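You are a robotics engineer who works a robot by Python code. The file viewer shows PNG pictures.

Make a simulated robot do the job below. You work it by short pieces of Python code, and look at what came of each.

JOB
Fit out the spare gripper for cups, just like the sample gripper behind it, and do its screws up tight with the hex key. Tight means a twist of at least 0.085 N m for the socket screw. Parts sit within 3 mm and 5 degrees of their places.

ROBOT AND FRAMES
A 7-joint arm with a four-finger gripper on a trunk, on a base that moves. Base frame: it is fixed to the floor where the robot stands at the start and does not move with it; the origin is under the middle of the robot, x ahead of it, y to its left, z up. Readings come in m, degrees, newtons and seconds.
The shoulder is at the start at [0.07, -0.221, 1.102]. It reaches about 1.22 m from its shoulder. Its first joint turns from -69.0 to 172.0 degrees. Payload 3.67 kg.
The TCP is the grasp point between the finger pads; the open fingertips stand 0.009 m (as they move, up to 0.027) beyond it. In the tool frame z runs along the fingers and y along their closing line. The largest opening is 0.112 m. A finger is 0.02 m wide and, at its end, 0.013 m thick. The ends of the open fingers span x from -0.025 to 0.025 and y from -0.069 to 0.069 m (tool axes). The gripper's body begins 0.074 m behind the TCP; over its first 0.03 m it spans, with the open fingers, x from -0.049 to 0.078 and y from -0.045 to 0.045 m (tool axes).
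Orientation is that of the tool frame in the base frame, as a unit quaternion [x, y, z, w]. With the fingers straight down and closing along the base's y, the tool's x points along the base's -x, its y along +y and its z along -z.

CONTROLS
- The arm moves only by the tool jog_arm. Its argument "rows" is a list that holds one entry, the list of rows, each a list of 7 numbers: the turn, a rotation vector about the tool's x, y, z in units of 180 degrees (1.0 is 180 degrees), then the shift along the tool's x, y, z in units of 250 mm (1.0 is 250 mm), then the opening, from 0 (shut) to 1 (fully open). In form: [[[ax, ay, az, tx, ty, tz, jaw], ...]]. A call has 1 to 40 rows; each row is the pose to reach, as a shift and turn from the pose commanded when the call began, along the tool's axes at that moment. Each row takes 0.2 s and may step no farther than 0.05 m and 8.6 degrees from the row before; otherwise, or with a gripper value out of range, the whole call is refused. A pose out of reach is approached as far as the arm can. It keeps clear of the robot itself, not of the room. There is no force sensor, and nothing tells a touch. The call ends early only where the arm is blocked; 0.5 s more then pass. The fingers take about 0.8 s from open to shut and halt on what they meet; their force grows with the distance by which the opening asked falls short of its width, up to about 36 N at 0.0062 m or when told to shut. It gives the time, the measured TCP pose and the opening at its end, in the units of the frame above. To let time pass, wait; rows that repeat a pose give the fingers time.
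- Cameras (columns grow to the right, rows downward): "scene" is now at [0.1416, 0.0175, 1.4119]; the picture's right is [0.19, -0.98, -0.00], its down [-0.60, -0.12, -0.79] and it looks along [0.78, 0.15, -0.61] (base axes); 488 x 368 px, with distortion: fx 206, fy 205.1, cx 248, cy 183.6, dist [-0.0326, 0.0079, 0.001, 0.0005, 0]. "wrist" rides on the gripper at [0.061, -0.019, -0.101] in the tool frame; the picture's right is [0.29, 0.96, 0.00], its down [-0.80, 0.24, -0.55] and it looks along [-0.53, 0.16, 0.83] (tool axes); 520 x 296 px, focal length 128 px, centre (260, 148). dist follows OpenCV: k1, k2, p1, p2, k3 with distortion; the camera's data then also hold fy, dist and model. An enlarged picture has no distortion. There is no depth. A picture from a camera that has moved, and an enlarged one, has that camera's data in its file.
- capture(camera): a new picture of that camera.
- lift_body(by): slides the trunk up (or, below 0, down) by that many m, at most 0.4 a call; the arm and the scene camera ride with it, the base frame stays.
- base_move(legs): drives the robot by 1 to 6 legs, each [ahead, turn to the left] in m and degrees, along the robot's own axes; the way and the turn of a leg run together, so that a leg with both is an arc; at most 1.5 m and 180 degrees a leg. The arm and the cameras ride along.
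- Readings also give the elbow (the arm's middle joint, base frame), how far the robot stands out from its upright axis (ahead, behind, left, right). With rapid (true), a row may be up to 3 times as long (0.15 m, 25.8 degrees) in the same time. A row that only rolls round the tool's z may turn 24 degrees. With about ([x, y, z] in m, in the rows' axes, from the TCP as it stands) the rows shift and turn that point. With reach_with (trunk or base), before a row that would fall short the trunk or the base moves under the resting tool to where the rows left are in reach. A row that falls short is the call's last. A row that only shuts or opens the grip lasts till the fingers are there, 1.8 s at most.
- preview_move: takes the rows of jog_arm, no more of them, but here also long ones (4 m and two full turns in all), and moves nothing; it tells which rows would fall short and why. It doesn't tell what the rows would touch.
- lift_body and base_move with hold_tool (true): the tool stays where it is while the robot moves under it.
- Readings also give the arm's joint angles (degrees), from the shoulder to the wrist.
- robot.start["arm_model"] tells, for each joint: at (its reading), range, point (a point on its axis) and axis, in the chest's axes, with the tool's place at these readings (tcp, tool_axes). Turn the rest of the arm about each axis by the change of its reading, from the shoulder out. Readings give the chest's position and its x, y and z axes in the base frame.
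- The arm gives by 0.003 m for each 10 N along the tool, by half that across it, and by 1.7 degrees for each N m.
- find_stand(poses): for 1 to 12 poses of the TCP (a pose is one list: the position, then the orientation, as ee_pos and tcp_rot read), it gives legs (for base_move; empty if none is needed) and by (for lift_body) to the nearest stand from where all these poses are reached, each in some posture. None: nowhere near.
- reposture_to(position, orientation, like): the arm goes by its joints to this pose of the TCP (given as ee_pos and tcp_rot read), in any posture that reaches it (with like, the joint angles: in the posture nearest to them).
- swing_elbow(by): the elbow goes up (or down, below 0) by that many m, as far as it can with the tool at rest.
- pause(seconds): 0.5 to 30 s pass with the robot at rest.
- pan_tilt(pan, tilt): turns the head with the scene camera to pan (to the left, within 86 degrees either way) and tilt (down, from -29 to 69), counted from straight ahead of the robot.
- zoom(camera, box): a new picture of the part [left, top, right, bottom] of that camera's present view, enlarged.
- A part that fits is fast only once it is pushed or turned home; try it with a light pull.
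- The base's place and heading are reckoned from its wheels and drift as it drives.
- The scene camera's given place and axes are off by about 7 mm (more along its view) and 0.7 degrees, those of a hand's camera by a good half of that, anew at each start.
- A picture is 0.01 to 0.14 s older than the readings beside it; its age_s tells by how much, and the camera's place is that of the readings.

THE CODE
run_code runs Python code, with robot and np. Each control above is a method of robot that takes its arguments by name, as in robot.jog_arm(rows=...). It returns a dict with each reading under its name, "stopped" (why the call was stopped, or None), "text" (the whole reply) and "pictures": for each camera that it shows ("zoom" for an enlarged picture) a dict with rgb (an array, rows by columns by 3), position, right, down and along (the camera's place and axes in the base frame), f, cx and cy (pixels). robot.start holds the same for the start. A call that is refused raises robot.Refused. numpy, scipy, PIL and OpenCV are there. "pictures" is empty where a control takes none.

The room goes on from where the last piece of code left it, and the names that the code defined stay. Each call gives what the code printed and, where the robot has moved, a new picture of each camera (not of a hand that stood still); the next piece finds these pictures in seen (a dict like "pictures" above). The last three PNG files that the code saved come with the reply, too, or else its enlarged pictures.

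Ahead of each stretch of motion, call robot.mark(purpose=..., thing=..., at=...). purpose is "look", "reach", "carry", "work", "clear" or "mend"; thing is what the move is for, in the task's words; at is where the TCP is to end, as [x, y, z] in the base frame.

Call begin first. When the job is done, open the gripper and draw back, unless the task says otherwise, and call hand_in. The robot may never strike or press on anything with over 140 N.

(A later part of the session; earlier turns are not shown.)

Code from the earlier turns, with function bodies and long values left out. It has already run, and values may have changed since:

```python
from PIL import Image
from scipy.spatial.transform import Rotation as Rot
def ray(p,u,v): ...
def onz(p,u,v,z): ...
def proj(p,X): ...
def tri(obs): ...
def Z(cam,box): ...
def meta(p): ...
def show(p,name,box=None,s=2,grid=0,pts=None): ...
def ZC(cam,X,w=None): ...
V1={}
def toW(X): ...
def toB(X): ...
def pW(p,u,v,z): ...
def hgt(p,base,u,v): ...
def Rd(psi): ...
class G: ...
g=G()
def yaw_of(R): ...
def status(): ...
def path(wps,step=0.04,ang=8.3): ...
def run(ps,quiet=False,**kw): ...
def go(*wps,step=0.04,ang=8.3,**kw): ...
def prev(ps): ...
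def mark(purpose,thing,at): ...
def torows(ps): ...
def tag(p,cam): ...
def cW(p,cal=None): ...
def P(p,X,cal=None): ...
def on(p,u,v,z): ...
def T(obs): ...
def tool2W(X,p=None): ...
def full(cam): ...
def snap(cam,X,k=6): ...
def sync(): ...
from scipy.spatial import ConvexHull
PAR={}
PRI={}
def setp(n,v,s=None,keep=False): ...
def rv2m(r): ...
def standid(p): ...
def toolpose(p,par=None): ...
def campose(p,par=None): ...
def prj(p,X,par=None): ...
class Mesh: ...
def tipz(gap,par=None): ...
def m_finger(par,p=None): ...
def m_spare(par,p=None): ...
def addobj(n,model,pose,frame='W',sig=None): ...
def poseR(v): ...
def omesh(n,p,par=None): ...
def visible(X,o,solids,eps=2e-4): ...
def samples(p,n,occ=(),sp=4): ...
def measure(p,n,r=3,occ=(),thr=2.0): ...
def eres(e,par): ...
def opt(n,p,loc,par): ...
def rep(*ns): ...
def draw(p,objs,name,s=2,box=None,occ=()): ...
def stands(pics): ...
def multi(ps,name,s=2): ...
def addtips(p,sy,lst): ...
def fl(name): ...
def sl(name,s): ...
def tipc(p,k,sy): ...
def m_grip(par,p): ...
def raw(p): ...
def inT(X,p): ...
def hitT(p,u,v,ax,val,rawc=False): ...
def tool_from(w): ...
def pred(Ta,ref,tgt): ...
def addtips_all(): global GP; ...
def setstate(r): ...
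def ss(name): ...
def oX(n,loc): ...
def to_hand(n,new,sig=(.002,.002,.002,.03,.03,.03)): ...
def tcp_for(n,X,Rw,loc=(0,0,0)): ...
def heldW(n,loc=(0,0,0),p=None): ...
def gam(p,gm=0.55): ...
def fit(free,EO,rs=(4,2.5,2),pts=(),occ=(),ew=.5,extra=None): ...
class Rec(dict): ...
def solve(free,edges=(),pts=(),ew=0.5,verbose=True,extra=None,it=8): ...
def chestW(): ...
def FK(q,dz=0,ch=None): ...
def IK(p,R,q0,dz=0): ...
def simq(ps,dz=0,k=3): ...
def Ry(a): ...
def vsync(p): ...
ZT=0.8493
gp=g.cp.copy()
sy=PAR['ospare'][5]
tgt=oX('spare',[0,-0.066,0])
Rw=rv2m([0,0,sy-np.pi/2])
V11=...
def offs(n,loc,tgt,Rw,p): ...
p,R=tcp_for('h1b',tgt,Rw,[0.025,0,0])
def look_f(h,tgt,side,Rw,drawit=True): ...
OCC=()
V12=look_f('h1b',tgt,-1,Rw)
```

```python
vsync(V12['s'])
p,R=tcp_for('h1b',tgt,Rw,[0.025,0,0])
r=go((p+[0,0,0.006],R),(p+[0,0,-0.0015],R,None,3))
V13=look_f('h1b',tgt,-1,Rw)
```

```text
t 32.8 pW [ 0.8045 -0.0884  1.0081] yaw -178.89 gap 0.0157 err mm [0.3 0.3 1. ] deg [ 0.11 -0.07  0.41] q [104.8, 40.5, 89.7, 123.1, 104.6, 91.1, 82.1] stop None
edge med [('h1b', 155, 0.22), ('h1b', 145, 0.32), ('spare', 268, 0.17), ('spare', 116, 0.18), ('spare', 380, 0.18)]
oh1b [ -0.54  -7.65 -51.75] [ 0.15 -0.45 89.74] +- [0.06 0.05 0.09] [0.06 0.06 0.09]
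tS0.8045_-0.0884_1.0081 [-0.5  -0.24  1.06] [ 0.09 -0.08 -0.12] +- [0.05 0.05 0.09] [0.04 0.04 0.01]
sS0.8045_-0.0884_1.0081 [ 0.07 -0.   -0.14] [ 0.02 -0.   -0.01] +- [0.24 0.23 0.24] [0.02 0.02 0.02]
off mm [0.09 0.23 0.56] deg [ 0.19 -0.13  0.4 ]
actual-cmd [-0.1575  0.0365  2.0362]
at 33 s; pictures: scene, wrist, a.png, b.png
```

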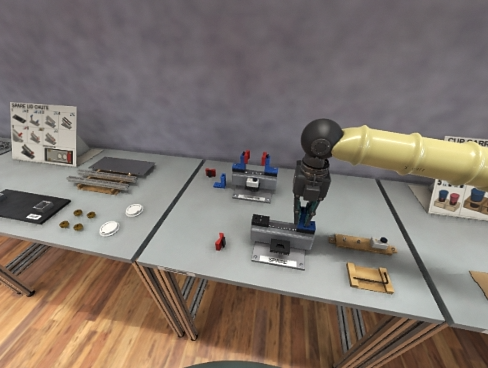

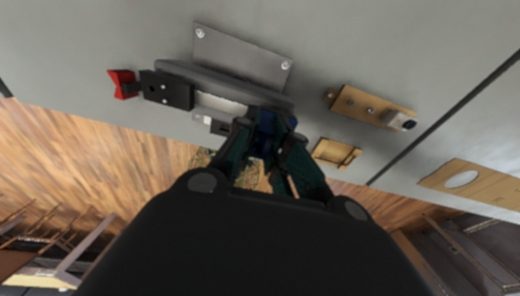

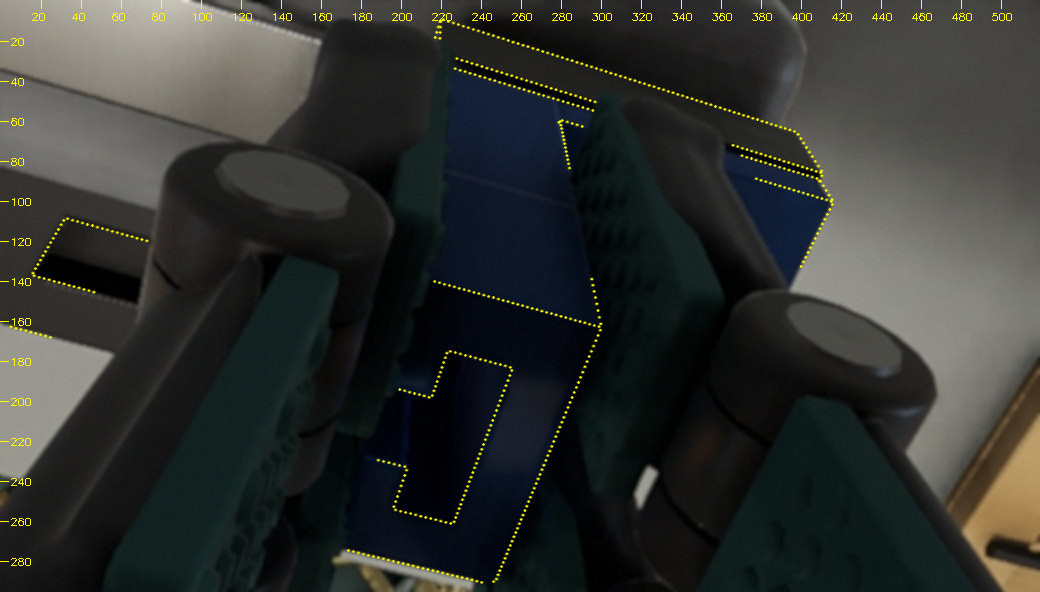

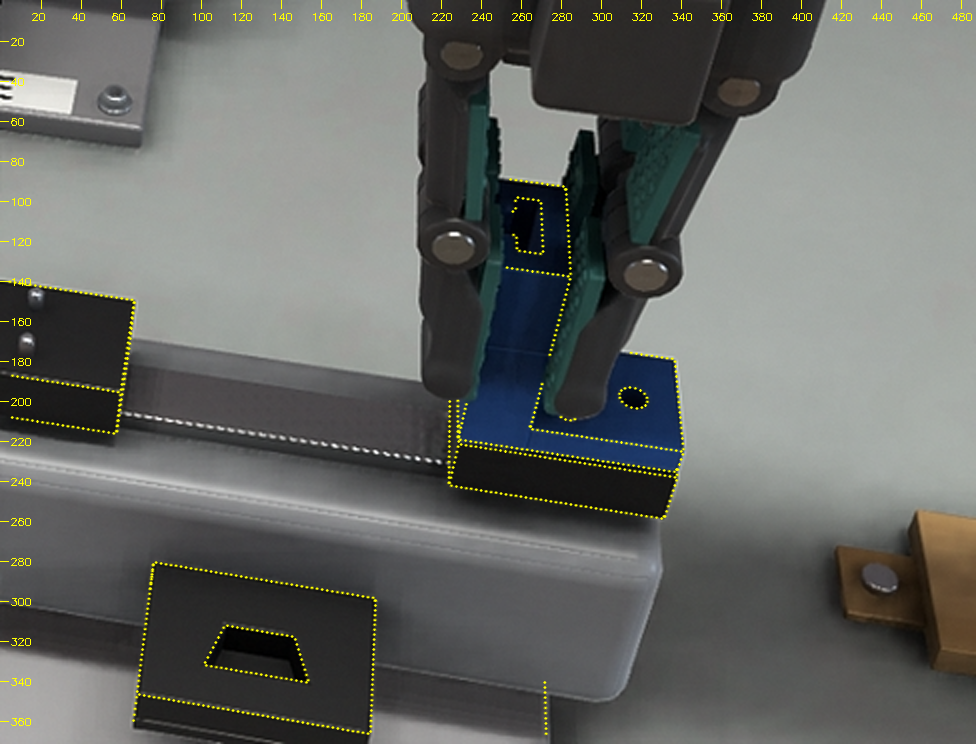

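```python
X,M=heldW('h1b',[0,0,0],V13['s'])
addobj('fR',m_finger,[*X,0,0,np.arctan2(M[1,0],M[0,0])],sig=[.001,.001,.001,.01,.01,.02])
p0=g.cp.copy()
mark('clear','blue finger (right)',p0+[0,0,0.055])
r=go((p0+[0,0,0.0015],None,0.02),(p0+[0,0,0.006],None,0.034),(p0+[0,0,0.05],None,0.034,2),quiet=True)
c=oX('f2',[0.008,0,0.030]);psi=np.degrees(PAR['of2'][5])-270
gp=c+[0,0,0.026];print(gp,psi)
mark('reach','blue finger (left)',gp)
r=go((p0+[0.02,0.05,0.065],None),([0.94,0.215,1.03],Rd(psi)),([1.03,0.235,0.985],None),(gp+[0,0.002,0.045],None,0.032),step=0.045)
V14={'w':snap('wrist',oX('f2',[0.015,0,0.03]),4),'s':snap('scene',oX('f2',[0.0,0,0.07]),6),'sp':snap('scene',oX('spare',[0,-0.03,0.0]),6),'pad2':snap('wrist',[1.14,0.315,0.87],5)}
fit(stands([V14['s']]),[(V14['w'],'f2'),(V14['s'],'f2'),(V14['sp'],'spare')],rs=(12,6,2),occ=('fR',));rep(*stands([V14['s']]))
fit(['ofR'],[(V14['sp'],'fR')],rs=(2,2),occ=('spare',));rep('ofR');print(oX('spare',[0,-0.041,0]))
print(toolpose(V14['s'])[0]-g.cp)
draw(V14['w'],['f2'],'a.png');draw(V14['s'],['f2','sample'],'b.png');draw(V14['sp'],['fR','spare'],'c.png')
```

```text
[1.0654 0.2288 0.9052] -175.61148347654364
t 37.9 pW [1.0629 0.232  0.9505] yaw -175.53 gap 0.0324 err mm [-2.5  1.2  0.3] deg [-0.21  0.15  0.08] q [98.0, -3.8, 85.1, 59.5, 99.5, 89.5, 58.9] stop None
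edge med [('f2', 233, 0.24), ('f2', 146, 0.09), ('spare', 337, 0.18)]
tS1.0629_0.2320_0.9505 [ 0.27 -0.85 -0.41] [-0.04 -0.16 -0.12] +- [0.15 0.1  0.27] [0.07 0.08 0.08]
sS1.0629_0.2320_0.9505 [-0.07  0.04  0.03] [ 0.01  0.   -0.  ] +- [0.17 0.19 0.22] [0.02 0.02 0.01]
edge med [('fR', 240, 0.23)]
edge med [('fR', 241, 0.22)]
ofR [803.93 -80.73 957.67] [  0.14  -0.04 -89.15] +- [0.48 0.11 0.51] [0.14 0.08 0.15]
[ 0.8044 -0.0807  0.9569]
[-0.0023  0.0004 -0.0001]
at 38 s; pictures: scene, wrist, a.png, b.png, c.png
```

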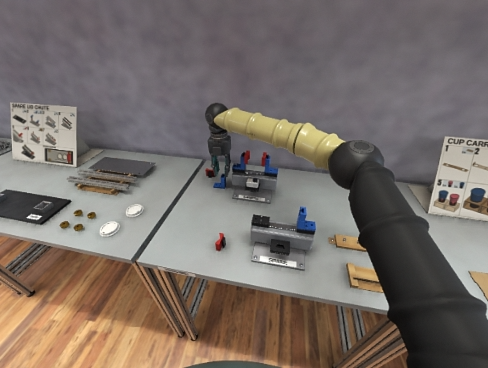

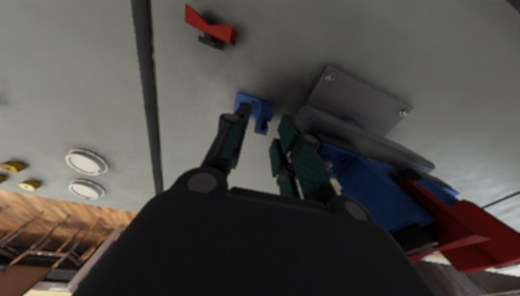

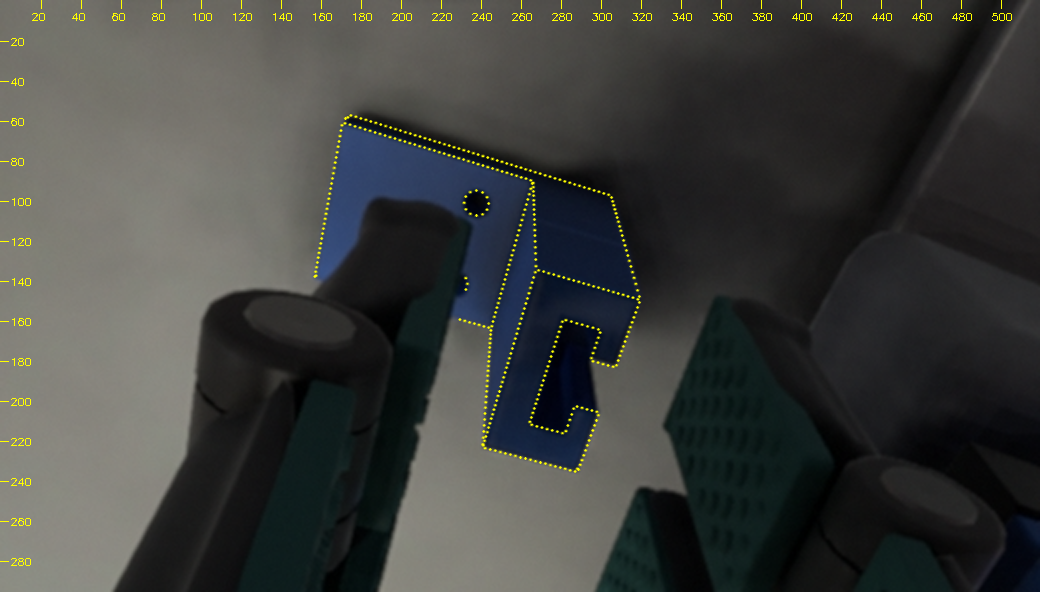

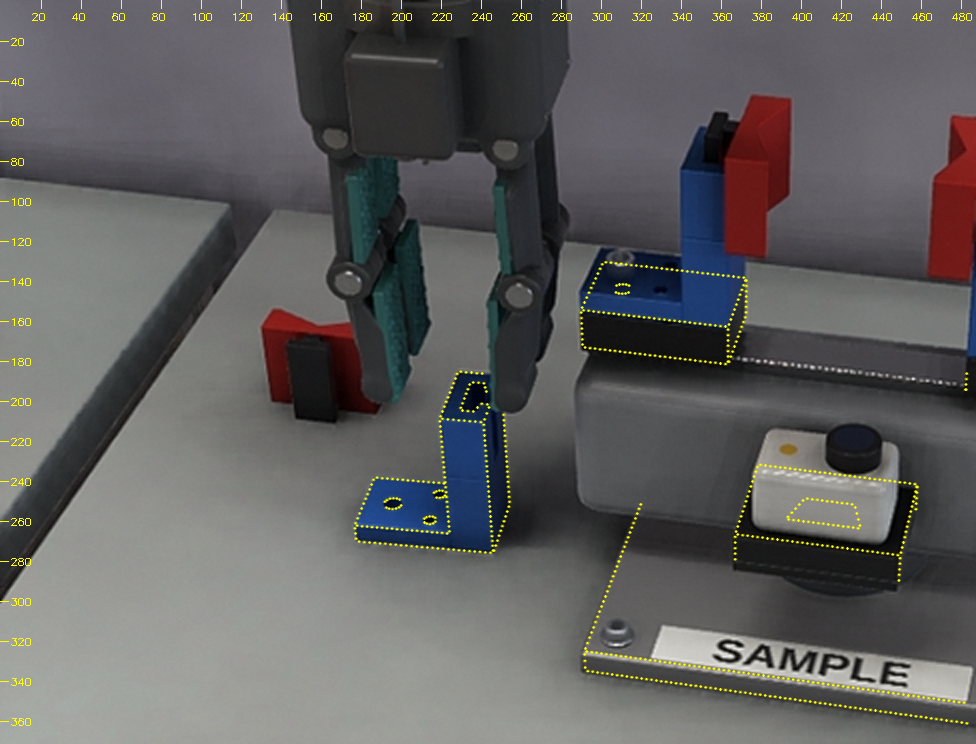

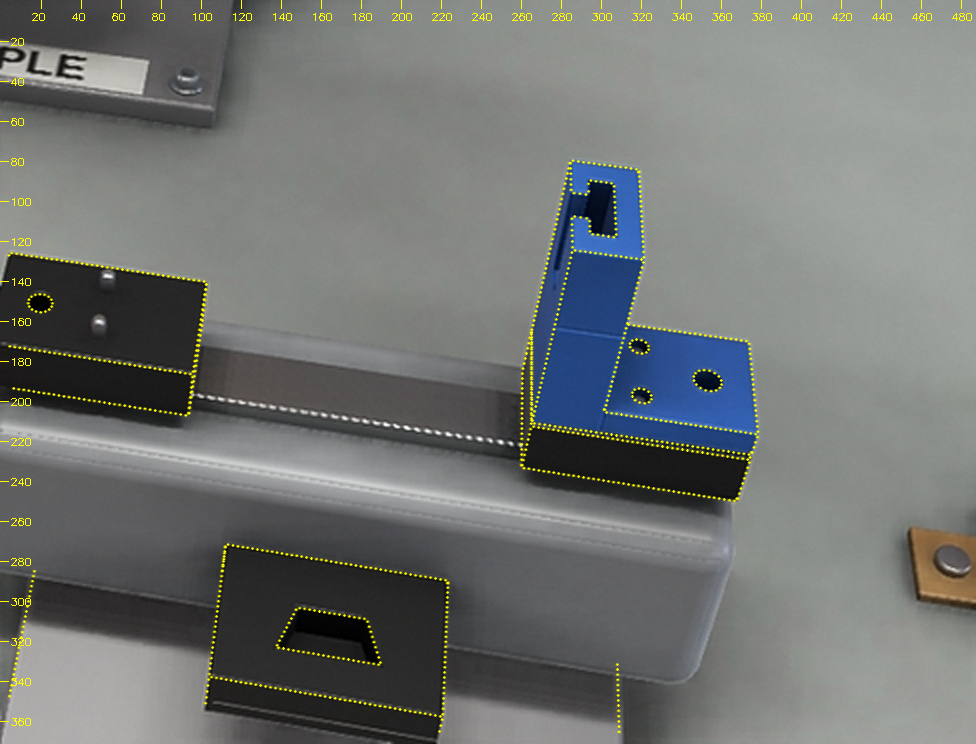

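```python
vsync(V14['s'])
r=go((gp+[0,0,0.03],Rd(psi),0.030),(gp,None,0.030,2),(gp,None,0.0),quiet=True)
g.p,g.R=g.cp.copy(),g.cR
to_hand('f2','h2',(.001,.001,.001,.01,.01,.01));rep('oh2')
tgt=oX('spare',[0,0.066,0]);Rw=rv2m([0,0,sy+np.pi/2])
p,R=tcp_for('h2',tgt,Rw,[0.025,0,0]);print(p,yaw_of(R))
mark('carry','blue finger (left)',p)
r=go((gp+[0,0.002,0.012],None,None,2),(gp+[-0.005,0.006,0.05],None))
if g.gap>0.012:
    r=go(([0.96,0.22,1.01],None),([p[0]+0.025,p[1]+0.04,p[2]+0.026],R),(p+[0,0,0.013],R,None,2),step=0.035)
OCC=('fR',)
V15=look_f('h2',tgt,1,Rw)
```

```text
oh2 [ -0.   8. -56.] [ -0.   0. -90.] +- [-0.  0. -0.] [-0.  0. -0.]
[0.8039 0.0093 1.0129] -179.65901100188697
t 40.7 pW [1.0604 0.2363 0.9554] yaw -175.48 gap 0.016 err mm [-0.1  1.5  0.2] deg [0.24 0.21 0.13] q [98.4, -4.0, 85.1, 59.6, 100.2, 89.3, 59.1] stop None
t 43.7 pW [0.8064 0.0072 1.0261] yaw -179.49 gap 0.016 err mm [ 2.5 -2.1  0.2] deg [-0.07  0.18  0.17] q [105.8, 28.9, 90.5, 117.2, 106.0, 90.9, 88.4] stop None
edge med [('h2', 186, 0.3), ('h2', 171, 0.21), ('spare', 222, 0.27), ('spare', 102, 0.11), ('spare', 156, 0.15)]
oh2 [ -0.12   8.14 -56.4 ] [ -0.24   0.15 -89.72] +- [0.07 0.03 0.13] [0.07 0.06 0.08]
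tS0.8064_0.0072_1.0261 [ 0.04  0.85 -0.25] [-0.05 -0.06  0.04] +- [0.1  0.09 0.11] [0.05 0.08 0.02]
sS0.8064_0.0072_1.0261 [-0.01 -0.12 -0.02] [-0.01  0.01 -0.01] +- [0.24 0.23 0.24] [0.02 0.02 0.02]
off mm [ 2.38 -1.51 12.48] deg [-0.26 -0.12  0.49]
actual-cmd [ 2.5689 -1.2529 -0.0149]
at 44 s; pictures: scene, wrist, a.png, b.png
```

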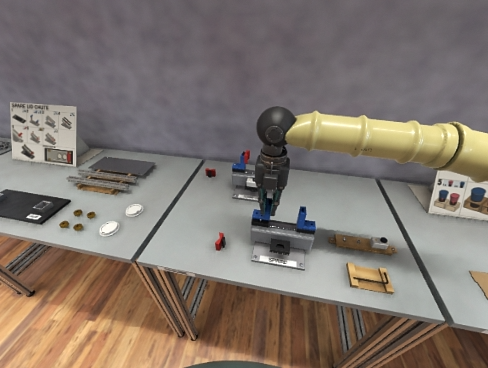

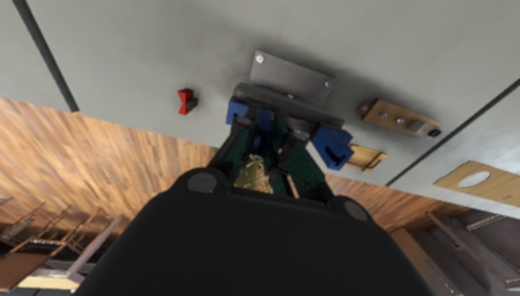

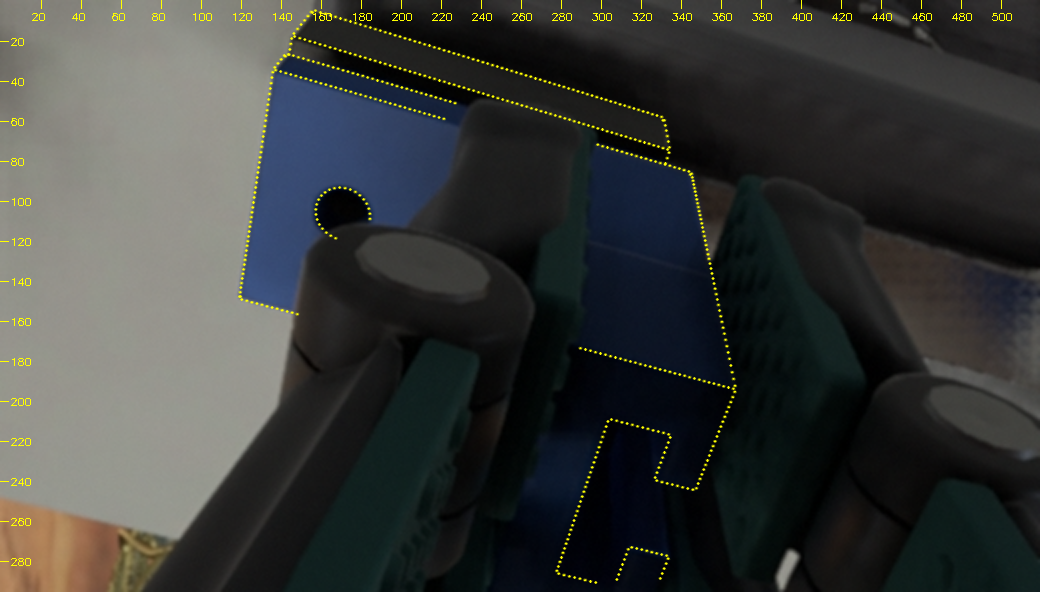

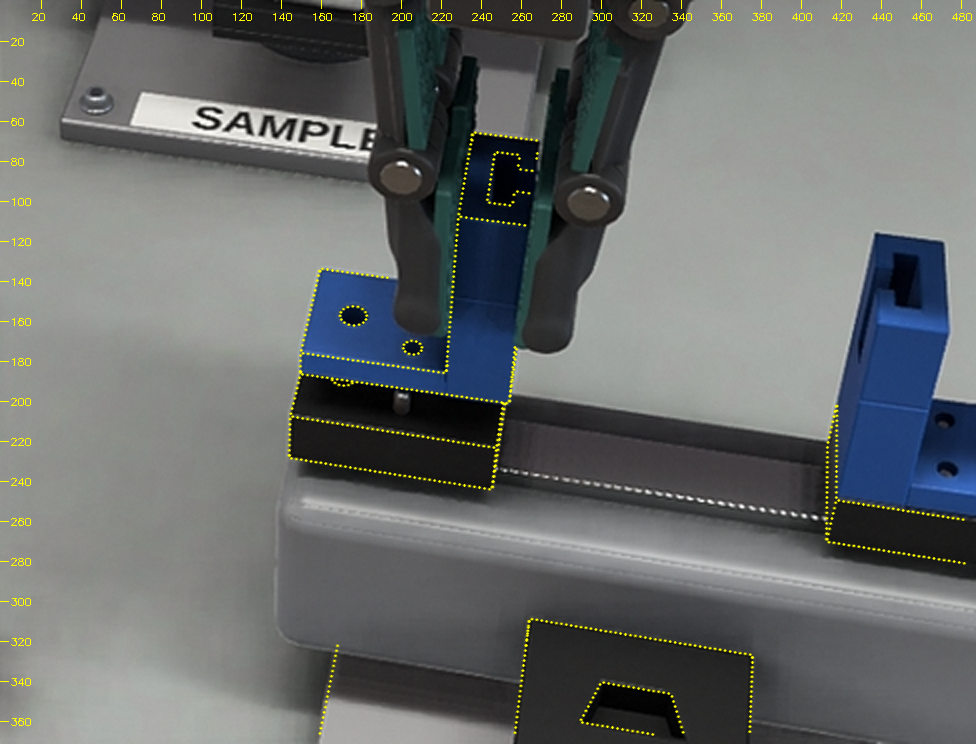

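```python
V15['pad']=snap('wrist',[0.758,0.147,0.87],6);V15['spad']=snap('scene',[0.758,0.147,0.87],6);V15['spad2']=snap('scene',[1.13,0.28,0.87],6)
V15['rack']=snap('scene',[0.85,-0.30,0.87],6);V15['key']=snap('scene',[0.73,-0.30,0.865],6)
vsync(V15['s'])
p,R=tcp_for('h2',tgt,Rw,[0.025,0,0])
r=go((p+[0,0,0.0085],R,None,2),(p+[0,0,-0.0015],R,None,4))
V16=look_f('h2',tgt,1,Rw)
```

```text
t 45.2 pW [0.8043 0.0088 1.0136] yaw -179.85 gap 0.016 err mm [ 0.2 -0.5  1.8] deg [ 0.13 -0.18  0.09] q [105.2, 28.9, 89.8, 117.9, 105.1, 89.7, 89.1] stop None
edge med [('h2', 193, 0.31), ('h2', 170, 0.27), ('spare', 221, 0.23), ('spare', 82, 0.07), ('spare', 169, 0.18)]
oh2 [ -0.15   8.14 -56.45] [ -0.28   0.12 -89.62] +- [0.06 0.03 0.12] [0.06 0.06 0.08]
tS0.8043_0.0088_1.0136 [-0.69  0.99  0.35] [-0.11  0.02  0.08] +- [0.08 0.08 0.11] [0.05 0.07 0.02]
sS0.8043_0.0088_1.0136 [-0.02 -0.14 -0.11] [-0.01  0.02  0.  ] +- [0.25 0.23 0.25] [0.02 0.02 0.02]
off mm [-0.36  0.47  0.58] deg [ 0.05 -0.2   0.28]
actual-cmd [-0.4567  0.4577  2.116 ]
at 45 s; pictures: scene, wrist, a.png, b.png
```

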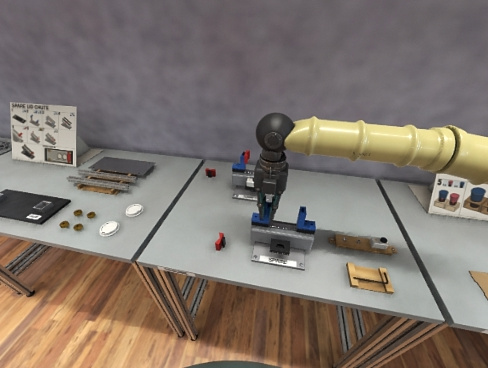

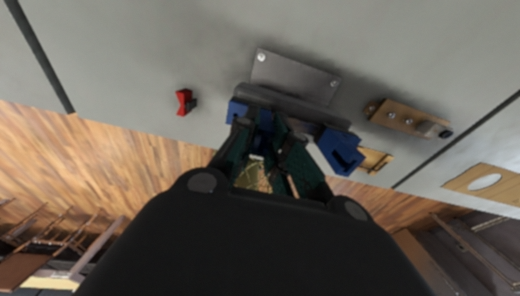

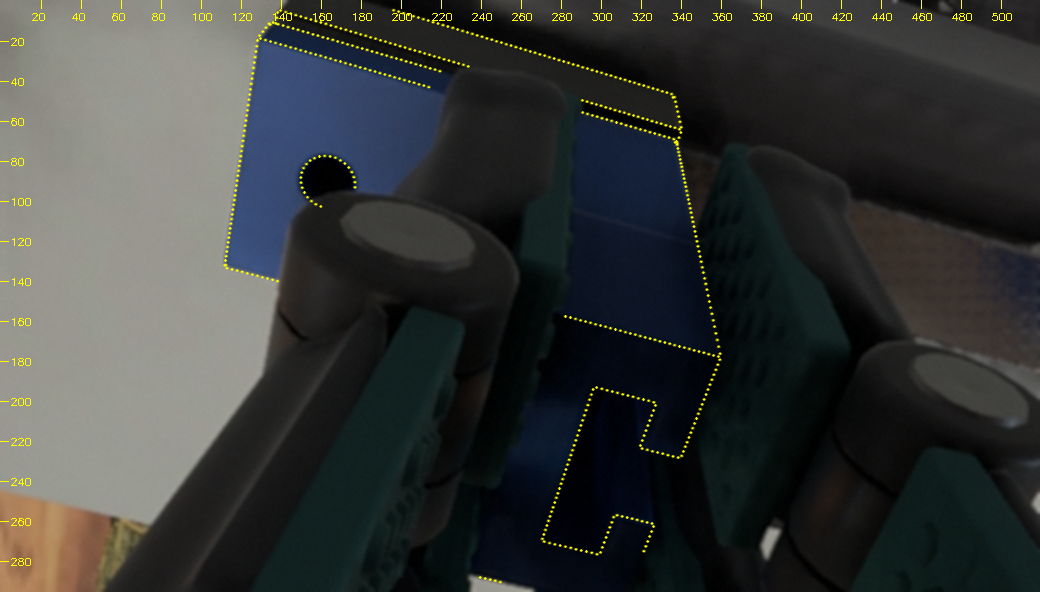

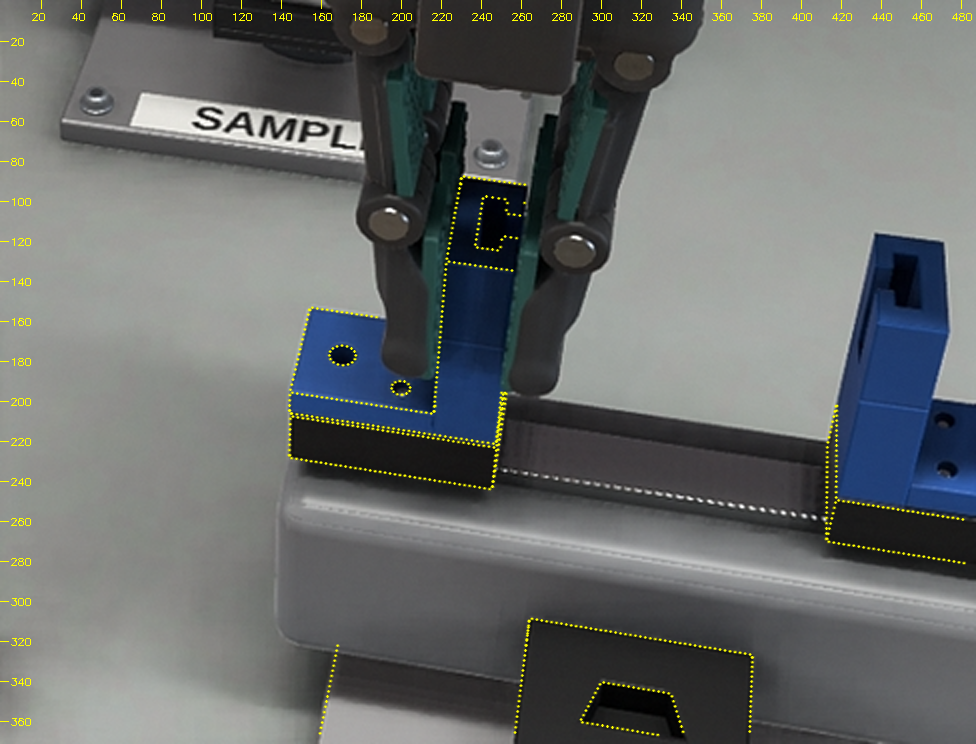

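```python
X,M=heldW('h2',[0,0,0],V16['s'])
addobj('fL',m_finger,[*X,0,0,np.arctan2(M[1,0],M[0,0])],sig=[.001,.001,.001,.01,.01,.02])
def cyl(m,r,z0,z1,n=36,top=True,bot=True,x=0,y=0):
    b=len(m.V);m.prism([(x+r*np.cos(a),y+r*np.sin(a)) for a in np.arange(n)*2*np.pi/n],z0,z1,skip=['v']+([] if top else ['t'])+([] if bot else ['b']))
    m.SIL=getattr(m,'SIL',[])+[(b,n)]
def hexp(af,a0=0): return [(af/np.sqrt(3)*np.cos(a0+k*np.pi/3),af/np.sqrt(3)*np.sin(a0+k*np.pi/3)) for k in range(6)]
setp('dScr',[5,6,3,12,5.3],[.3,.5,.2,3,.5])
def m_screw(par,p=None):
    R_,h,r_,L,af=par['dScr']*1e-3;m=Mesh();cyl(m,R_,-h,0);cyl(m,r_,-h-L,-h,top=False);m.line([(x,y,0) for x,y in hexp(af)],True);return m
def samples(p,n,occ=(),sp=4):
    m=omesh(n,p);o,_=campose(p);uv=prj(p,m.V);E=list(m.E);I=[];S=[]
    for b,k in getattr(m,'SIL',[]):
        c0,c1=m.V[b:b+k].mean(0),m.V[b+k:b+2*k].mean(0);nn=np.cross(c1-c0,o-c0);d=(m.V[b:b+k]-c0)@nn
        E+=[(b+i,b+k+i) for i in (d.argmax(),d.argmin())]
    E=np.array(E);acc=0
    for k,(a,b) in enumerate(E):
        l=np.linalg.norm(uv[a]-uv[b])
        if l>5000: continue
        if l<sp:
            acc+=l/sp*1.3
            if acc<1 or l<.2: continue
            acc-=1
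        c=max(1,int(l/sp));I+=[k]*c;S+=list((np.arange(c)+.5)/c)
    I=np.array(I,int);S=np.array(S);A,B=E[I,0],E[I,1];X=m.V[A]*(1-S[:,None])+m.V[B]*S[:,None]
    sol=[]
    for q in dict.fromkeys((n,'grip',*occ)):
        mm=omesh(q,p);sol+=[ConvexHull(mm.V[s]).equations for s in mm.S]
    ok=visible(X,o,sol,1e-4);x=prj(p,X);H,W=p['rgb'].shape[:2]
    ok&=(x[:,0]>4)&(x[:,0]<W-5)&(x[:,1]>4)&(x[:,1]<H-5)
    t=uv[B]-uv[A];t/=np.linalg.norm(t,axis=1)[:,None]
    return A[ok],B[ok],S[ok],x[ok],t[ok]
setp('dR',[20,80,8.5],5.)
def m_rack(par,p=None):
    a,b,h=par['dR']*1e-3;m=Mesh();m.box(-a,a,-b,b,0,h);return m
rk=V1['rack']
for uv in [(74,142),(86,209.5),(416,263)]: print(on(rk,*uv,ZT))
b0=on(rk,86,209.5,ZT);o_,d_=ray(cW(rk),90,199.5);hz=(o_+d_*((b0[:2]-o_[:2])@d_[:2])/(d_[:2]@d_[:2]))[2];print(hz)
for uv in [(78.5,131.5),(90,199.5),(423,253)]: print(on(rk,*uv,hz))
print(on(rk,134,161,.868),on(rk,219,174,.868))
show(V15['rack'],'a.png',[60,80,440,280],3,20);show(V15['key'],'b.png',[60,60,440,300],3,20)
```

```text
[ 0.8793 -0.2245  0.8493]
[ 0.8319 -0.2249  0.8493]
[ 0.833  -0.3948  0.8493]
0.8582531931974525
[ 0.8799 -0.2248  0.8583]
[ 0.832  -0.2246  0.8583]
[ 0.8331 -0.3947  0.8583]
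[ 0.8559 -0.249   0.868 ] [ 0.8564 -0.294   0.868 ]
at 45 s; pictures: a.png, b.png
```

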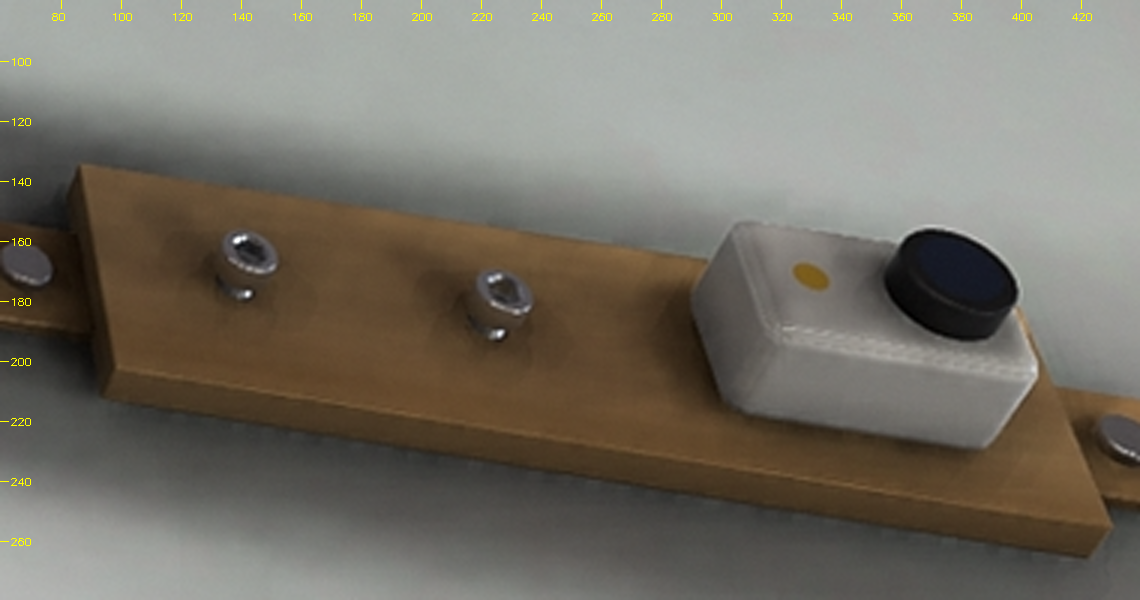

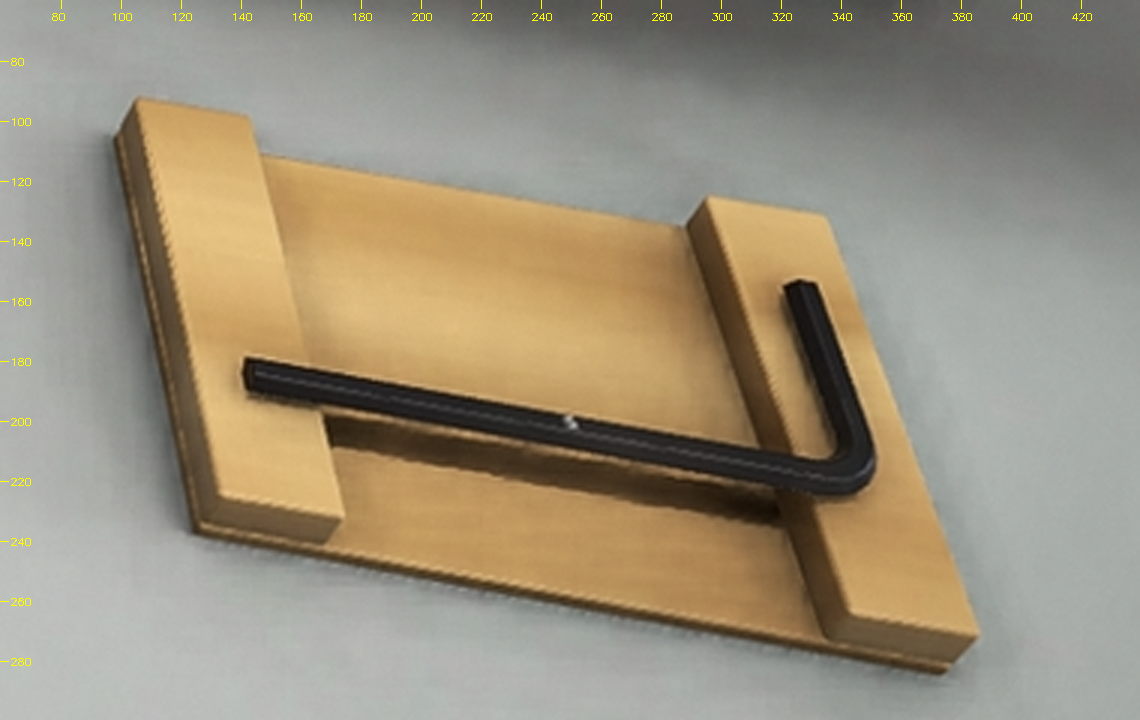

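```python
addobj('rack',m_rack,[0.856,-0.3095,ZT,0,0,0.007],sig=[.005,.005,.0003,1e-4,1e-4,.05]);setp('dR',[24,85,9],2.)
fit(['orack','dR'],[(V1['rack'],'rack')],rs=(3,2));rep('orack','dR')
addobj('sA',m_screw,[0.856,-0.249,0.868,0,0,0],sig=[.003,.003,.003,.02,.02,1.]);addobj('sB',m_screw,[0.8564,-0.294,0.868,0,0,0],sig=[.003,.003,.003,.02,.02,1.])
p0=g.cp.copy()
mark('clear','blue finger (left)',p0+[0,0,0.05])
r=go((p0+[0,0,0.0015],None,0.02),(p0+[0,0,0.006],None,0.034),(p0+[0,0,0.046],None,0.034,2),quiet=True)
RA=Rd(-206);sA=PAR['osA'][:3];gp=sA-RA.apply([0.015,0,0])+[0,0,0.0252-0.0065]
mark('reach','socket screw (first)',gp)
r=go(([0.812,-0.06,1.068],None),([0.83,-0.16,1.05],Rd(-195),0.028),(gp+[0,0.01,0.07],RA,0.026),(gp+[0,0,0.022],RA,0.026,2),step=0.045)
V17={'w':snap('wrist',sA,6),'w2':snap('wrist',[0.856,-0.31,0.865],4),'s':snap('scene',[0.85,-0.29,0.88],6),'sp':snap('scene',oX('spare',[0,0,0.01]),6),'key':snap('wrist',[0.73,-0.30,0.865],5)}
draw(V17['w'],['sA','rack'],'a.png');draw(V17['s'],['sA','sB','rack'],'b.png');draw(V17['w2'],['sA','sB','rack'],'c.png')
```

```text
edge med [('rack', 296, 0.07)]
orack [ 855.42 -309.46  849.3 ] [-0.    0.    0.32] +- [0.26 0.18 0.3 ] [0.01 0.01 0.04]
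dR [23.84 84.99  9.68]
t 49.0 pW [ 0.8417 -0.2411  0.9068] yaw 153.91 gap 0.0256 err mm [-0.8  1.3 -1.9] deg [ 0.4   0.   -0.09] q [99.1, 56.8, 82.6, 123.7, 94.3, 87.1, 92.8] stop None
at 49 s; pictures: scene, wrist, a.png, b.png, c.png
```

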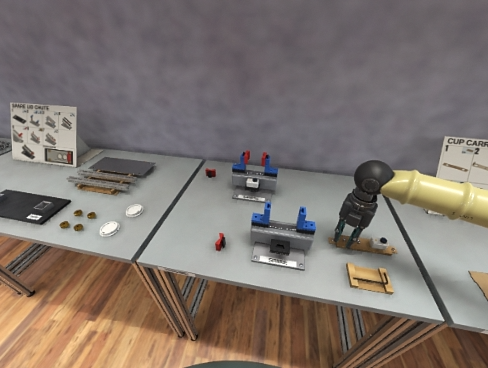

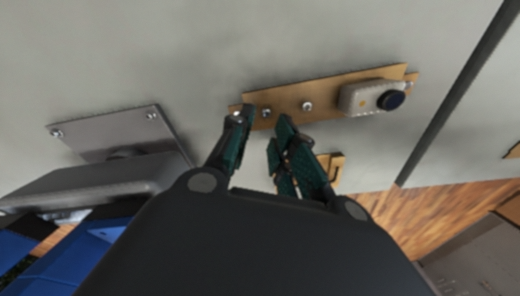

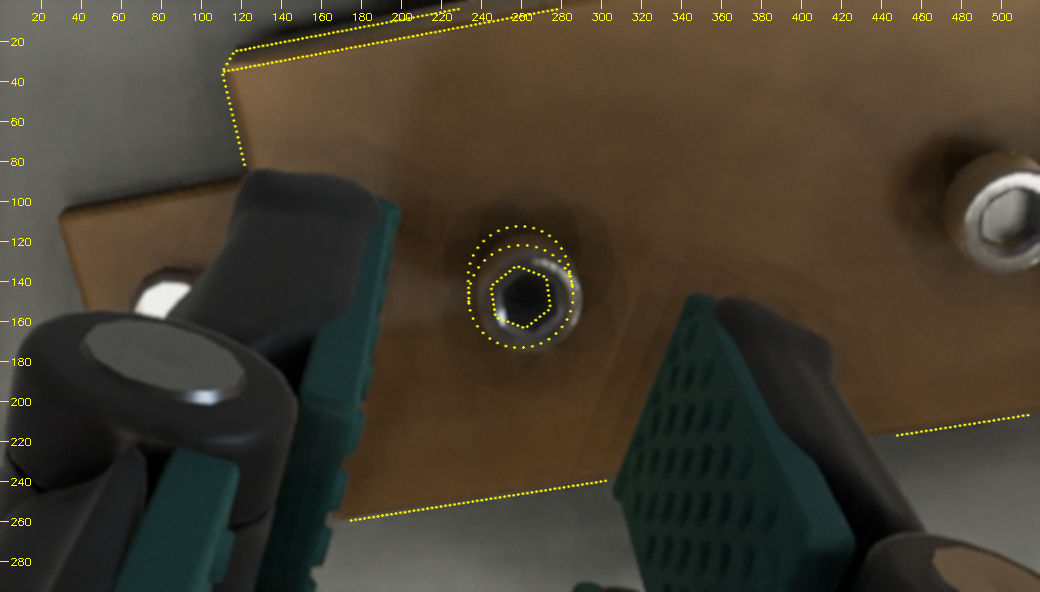

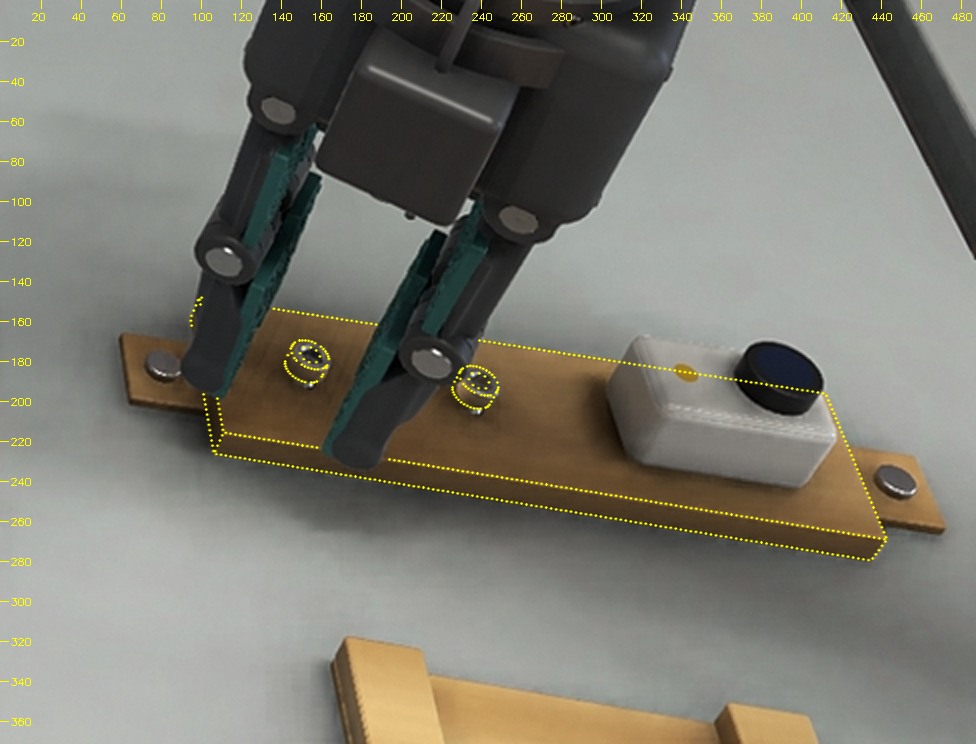

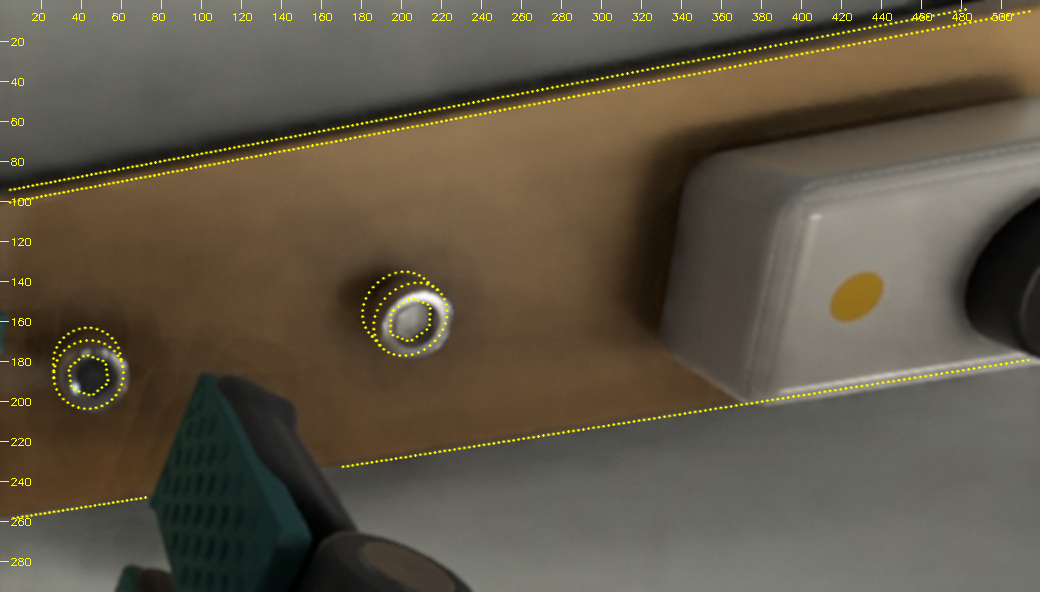

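```python
V17['wB']=snap('wrist',PAR['osB'][:3],6)
fit(['orack']+stands([V17['s']]),[(V1['rack'],'rack'),(V17['w'],'rack'),(V17['w2'],'rack'),(V17['s'],'rack'),(V17['sp'],'spare')],rs=(5,3,2),occ=('fL','fR'));rep('orack',*stands([V17['s']]))
def crop(p,X,hw,s,gm=.7,objs=(),occ=()):
    u,v=prj(p,np.array([X]))[0];l,t=int(u)-hw,int(v)-hw;H,W=p['rgb'].shape[:2];l=min(max(l,0),W-2*hw);t=min(max(t,0),H-2*hw)
    q=dict(p);q['rgb']=gam(p,gm)
    if objs: draw(q,objs,'/tmp/t.png',s,[l,t,l+2*hw,t+2*hw],occ)
    else: show(q,'/tmp/t.png',[l,t,l+2*hw,t+2*hw],s,10)
    return np.array(Image.open('/tmp/t.png'))
def sheet(ims,name,cols=2):
    h=max(i.shape[0] for i in ims);w=max(i.shape[1] for i in ims);ims=[np.pad(i,((0,h-i.shape[0]+4),(0,w-i.shape[1]+4),(0,0))) for i in ims]
    while len(ims)%cols: ims.append(ims[0]*0)
    Image.fromarray(np.vstack([np.hstack(ims[k:k+cols]) for k in range(0,len(ims),cols)])).save(name)
sheet([crop(V17['w'],PAR['osA'][:3],50,5),crop(V17['wB'],PAR['osB'][:3],50,5),crop(V1['rack'],PAR['osA'][:3],25,10),crop(V1['rack'],PAR['osB'][:3],25,10)],'a.png')
show(gam(V17['key'],.7),'b.png',grid=20)
```

```text
edge med [('rack', 296, 0.08), ('rack', 124, 0.44), ('rack', 304, 0.4), ('rack', 244, 0.26), ('spare', 282, 0.23)]
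orack [ 855.32 -309.39  849.4 ] [ 0.   -0.    0.37] +- [0.18 0.12 0.22] [0.01 0.01 0.03]
tS0.8417_-0.2411_0.9068 [-0.1   0.28  0.83] [ 0.17 -0.01 -0.2 ] +- [0.2  0.16 0.25] [0.08 0.1  0.04]
sS0.8417_-0.2411_0.9068 [ 0.04  0.02 -0.14] [-0.04 -0.01  0.05] +- [0.22 0.21 0.21] [0.02 0.02 0.02]
at 49 s; pictures: t.png, a.png, b.png
```

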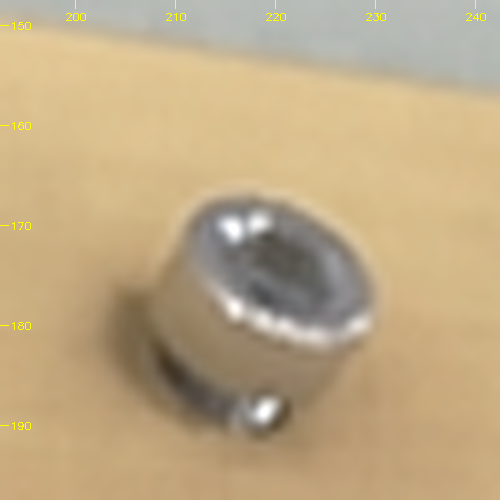

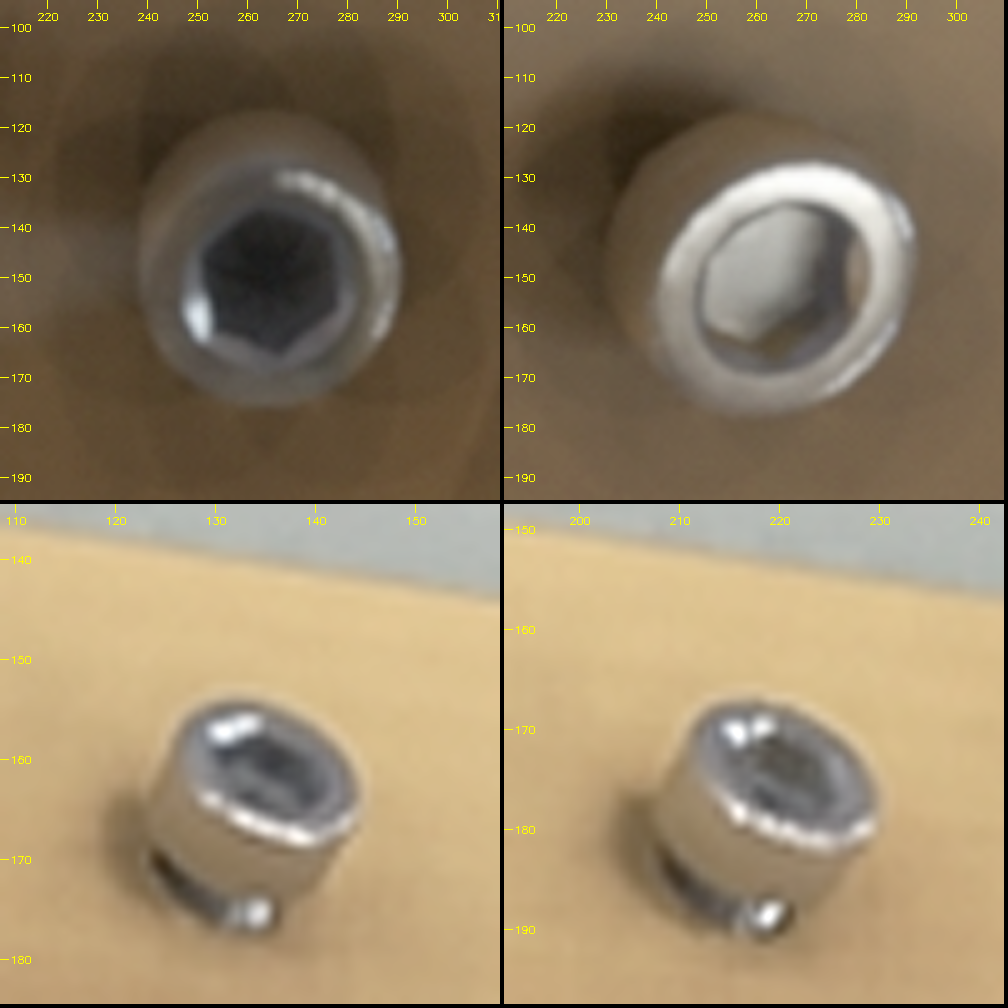

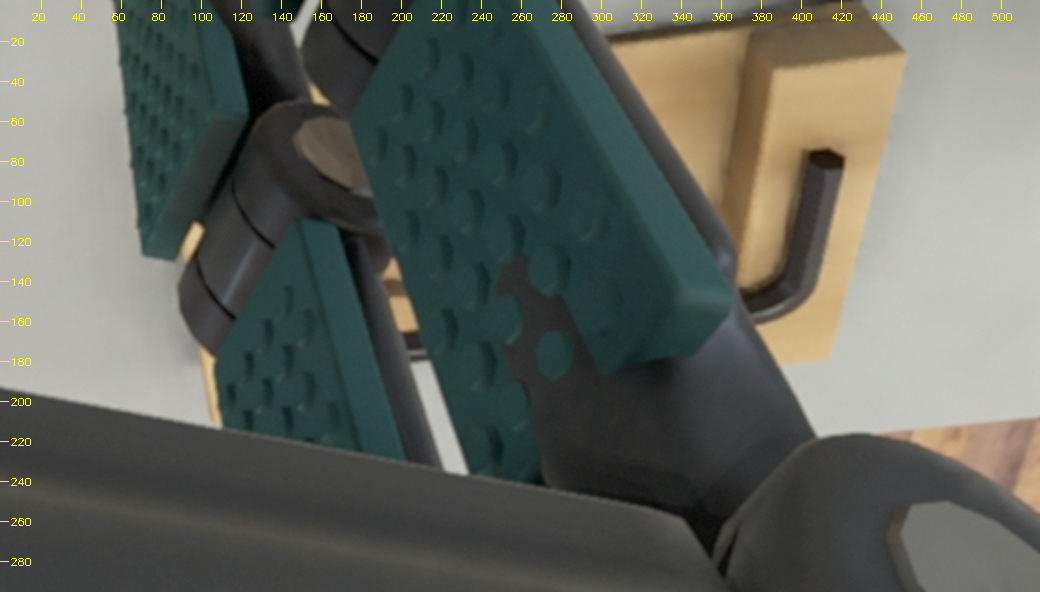

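```python
for n,pw,a,b in (('sA',V17['w'],(264.5,151),(135,161)),('sB',V17['wB'],(266,152.3),(220,174))):
    solve(['o'+n],pts=[(pw,n,[0,0,-.0003],*a),(V1['rack'],n,[0,0,-.0003],*b)]);rep('o'+n)
vsync(V17['s'])
sA=PAR['osA'][:3];gp=sA-RA.apply([0.015,0,0])+[0,0,0.0251-0.0068];print(gp,'tip z',gp[2]-0.0251,'rack top',ZT+.0097)
r=go((gp+[0,0,0.008],RA,0.022),(gp,None,0.02,2),(gp,None,0.0),quiet=True)
g.p,g.R=g.cp.copy(),g.cR
to_hand('sA','hA',(.001,.001,.001,.03,.03,.3));rep('ohA')
V18={'w':snap('wrist',heldW('hA')[0],6),'s':snap('scene',heldW('hA')[0],6)}
mark('carry','socket screw (first)',oX('fL',[0.041,0,0.0075+0.025])+[0,0.015,0])
r=go((gp+[0,0,0.012],None,None,3),(gp+[0,0,0.035],None))
V19={'w':snap('wrist',heldW('hA')[0],6),'s':snap('scene',heldW('hA')[0],6)}
sheet([crop(V['w'],heldW('hA',p=V['w'])[0],60,4,objs=['hA']) for V in (V18,V19)]+[crop(V['s'],heldW('hA',p=V['s'])[0],60,4,objs=['hA']) for V in (V18,V19)],'a.png')
```

```text
pt [[-0.2, -0.1], [0.5, 0.2]]
osA [ 855.23 -249.41  869.16] [-0.  0.  0.] +- [0.17 0.13 0.43] [ 1.15  1.15 57.3 ]
pt [[-0.4, -0.1], [1.1, -0.0]]
osB [ 855.43 -294.47  869.69] [-0.  0. -0.] +- [0.17 0.16 0.42] [ 1.15  1.15 57.3 ]
[ 0.8417 -0.2428  0.8875] tip z 0.8623579172268754 rack top 0.8590000000000001
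ohA [-15.    0.  -18.3] [  -0.    0. -154.] +- [-0.  0. -0.] [-0.  0. -0.]
t 51.6 pW [ 0.8434 -0.2439  0.9218] yaw 154.35 gap 0.0097 err mm [ 1.6 -1.1 -0.7] deg [-0.13 -0.1   0.35] q [100.0, 56.9, 83.3, 123.5, 95.3, 88.5, 92.1] stop None
at 52 s; pictures: scene, wrist, t.png, a.png
```

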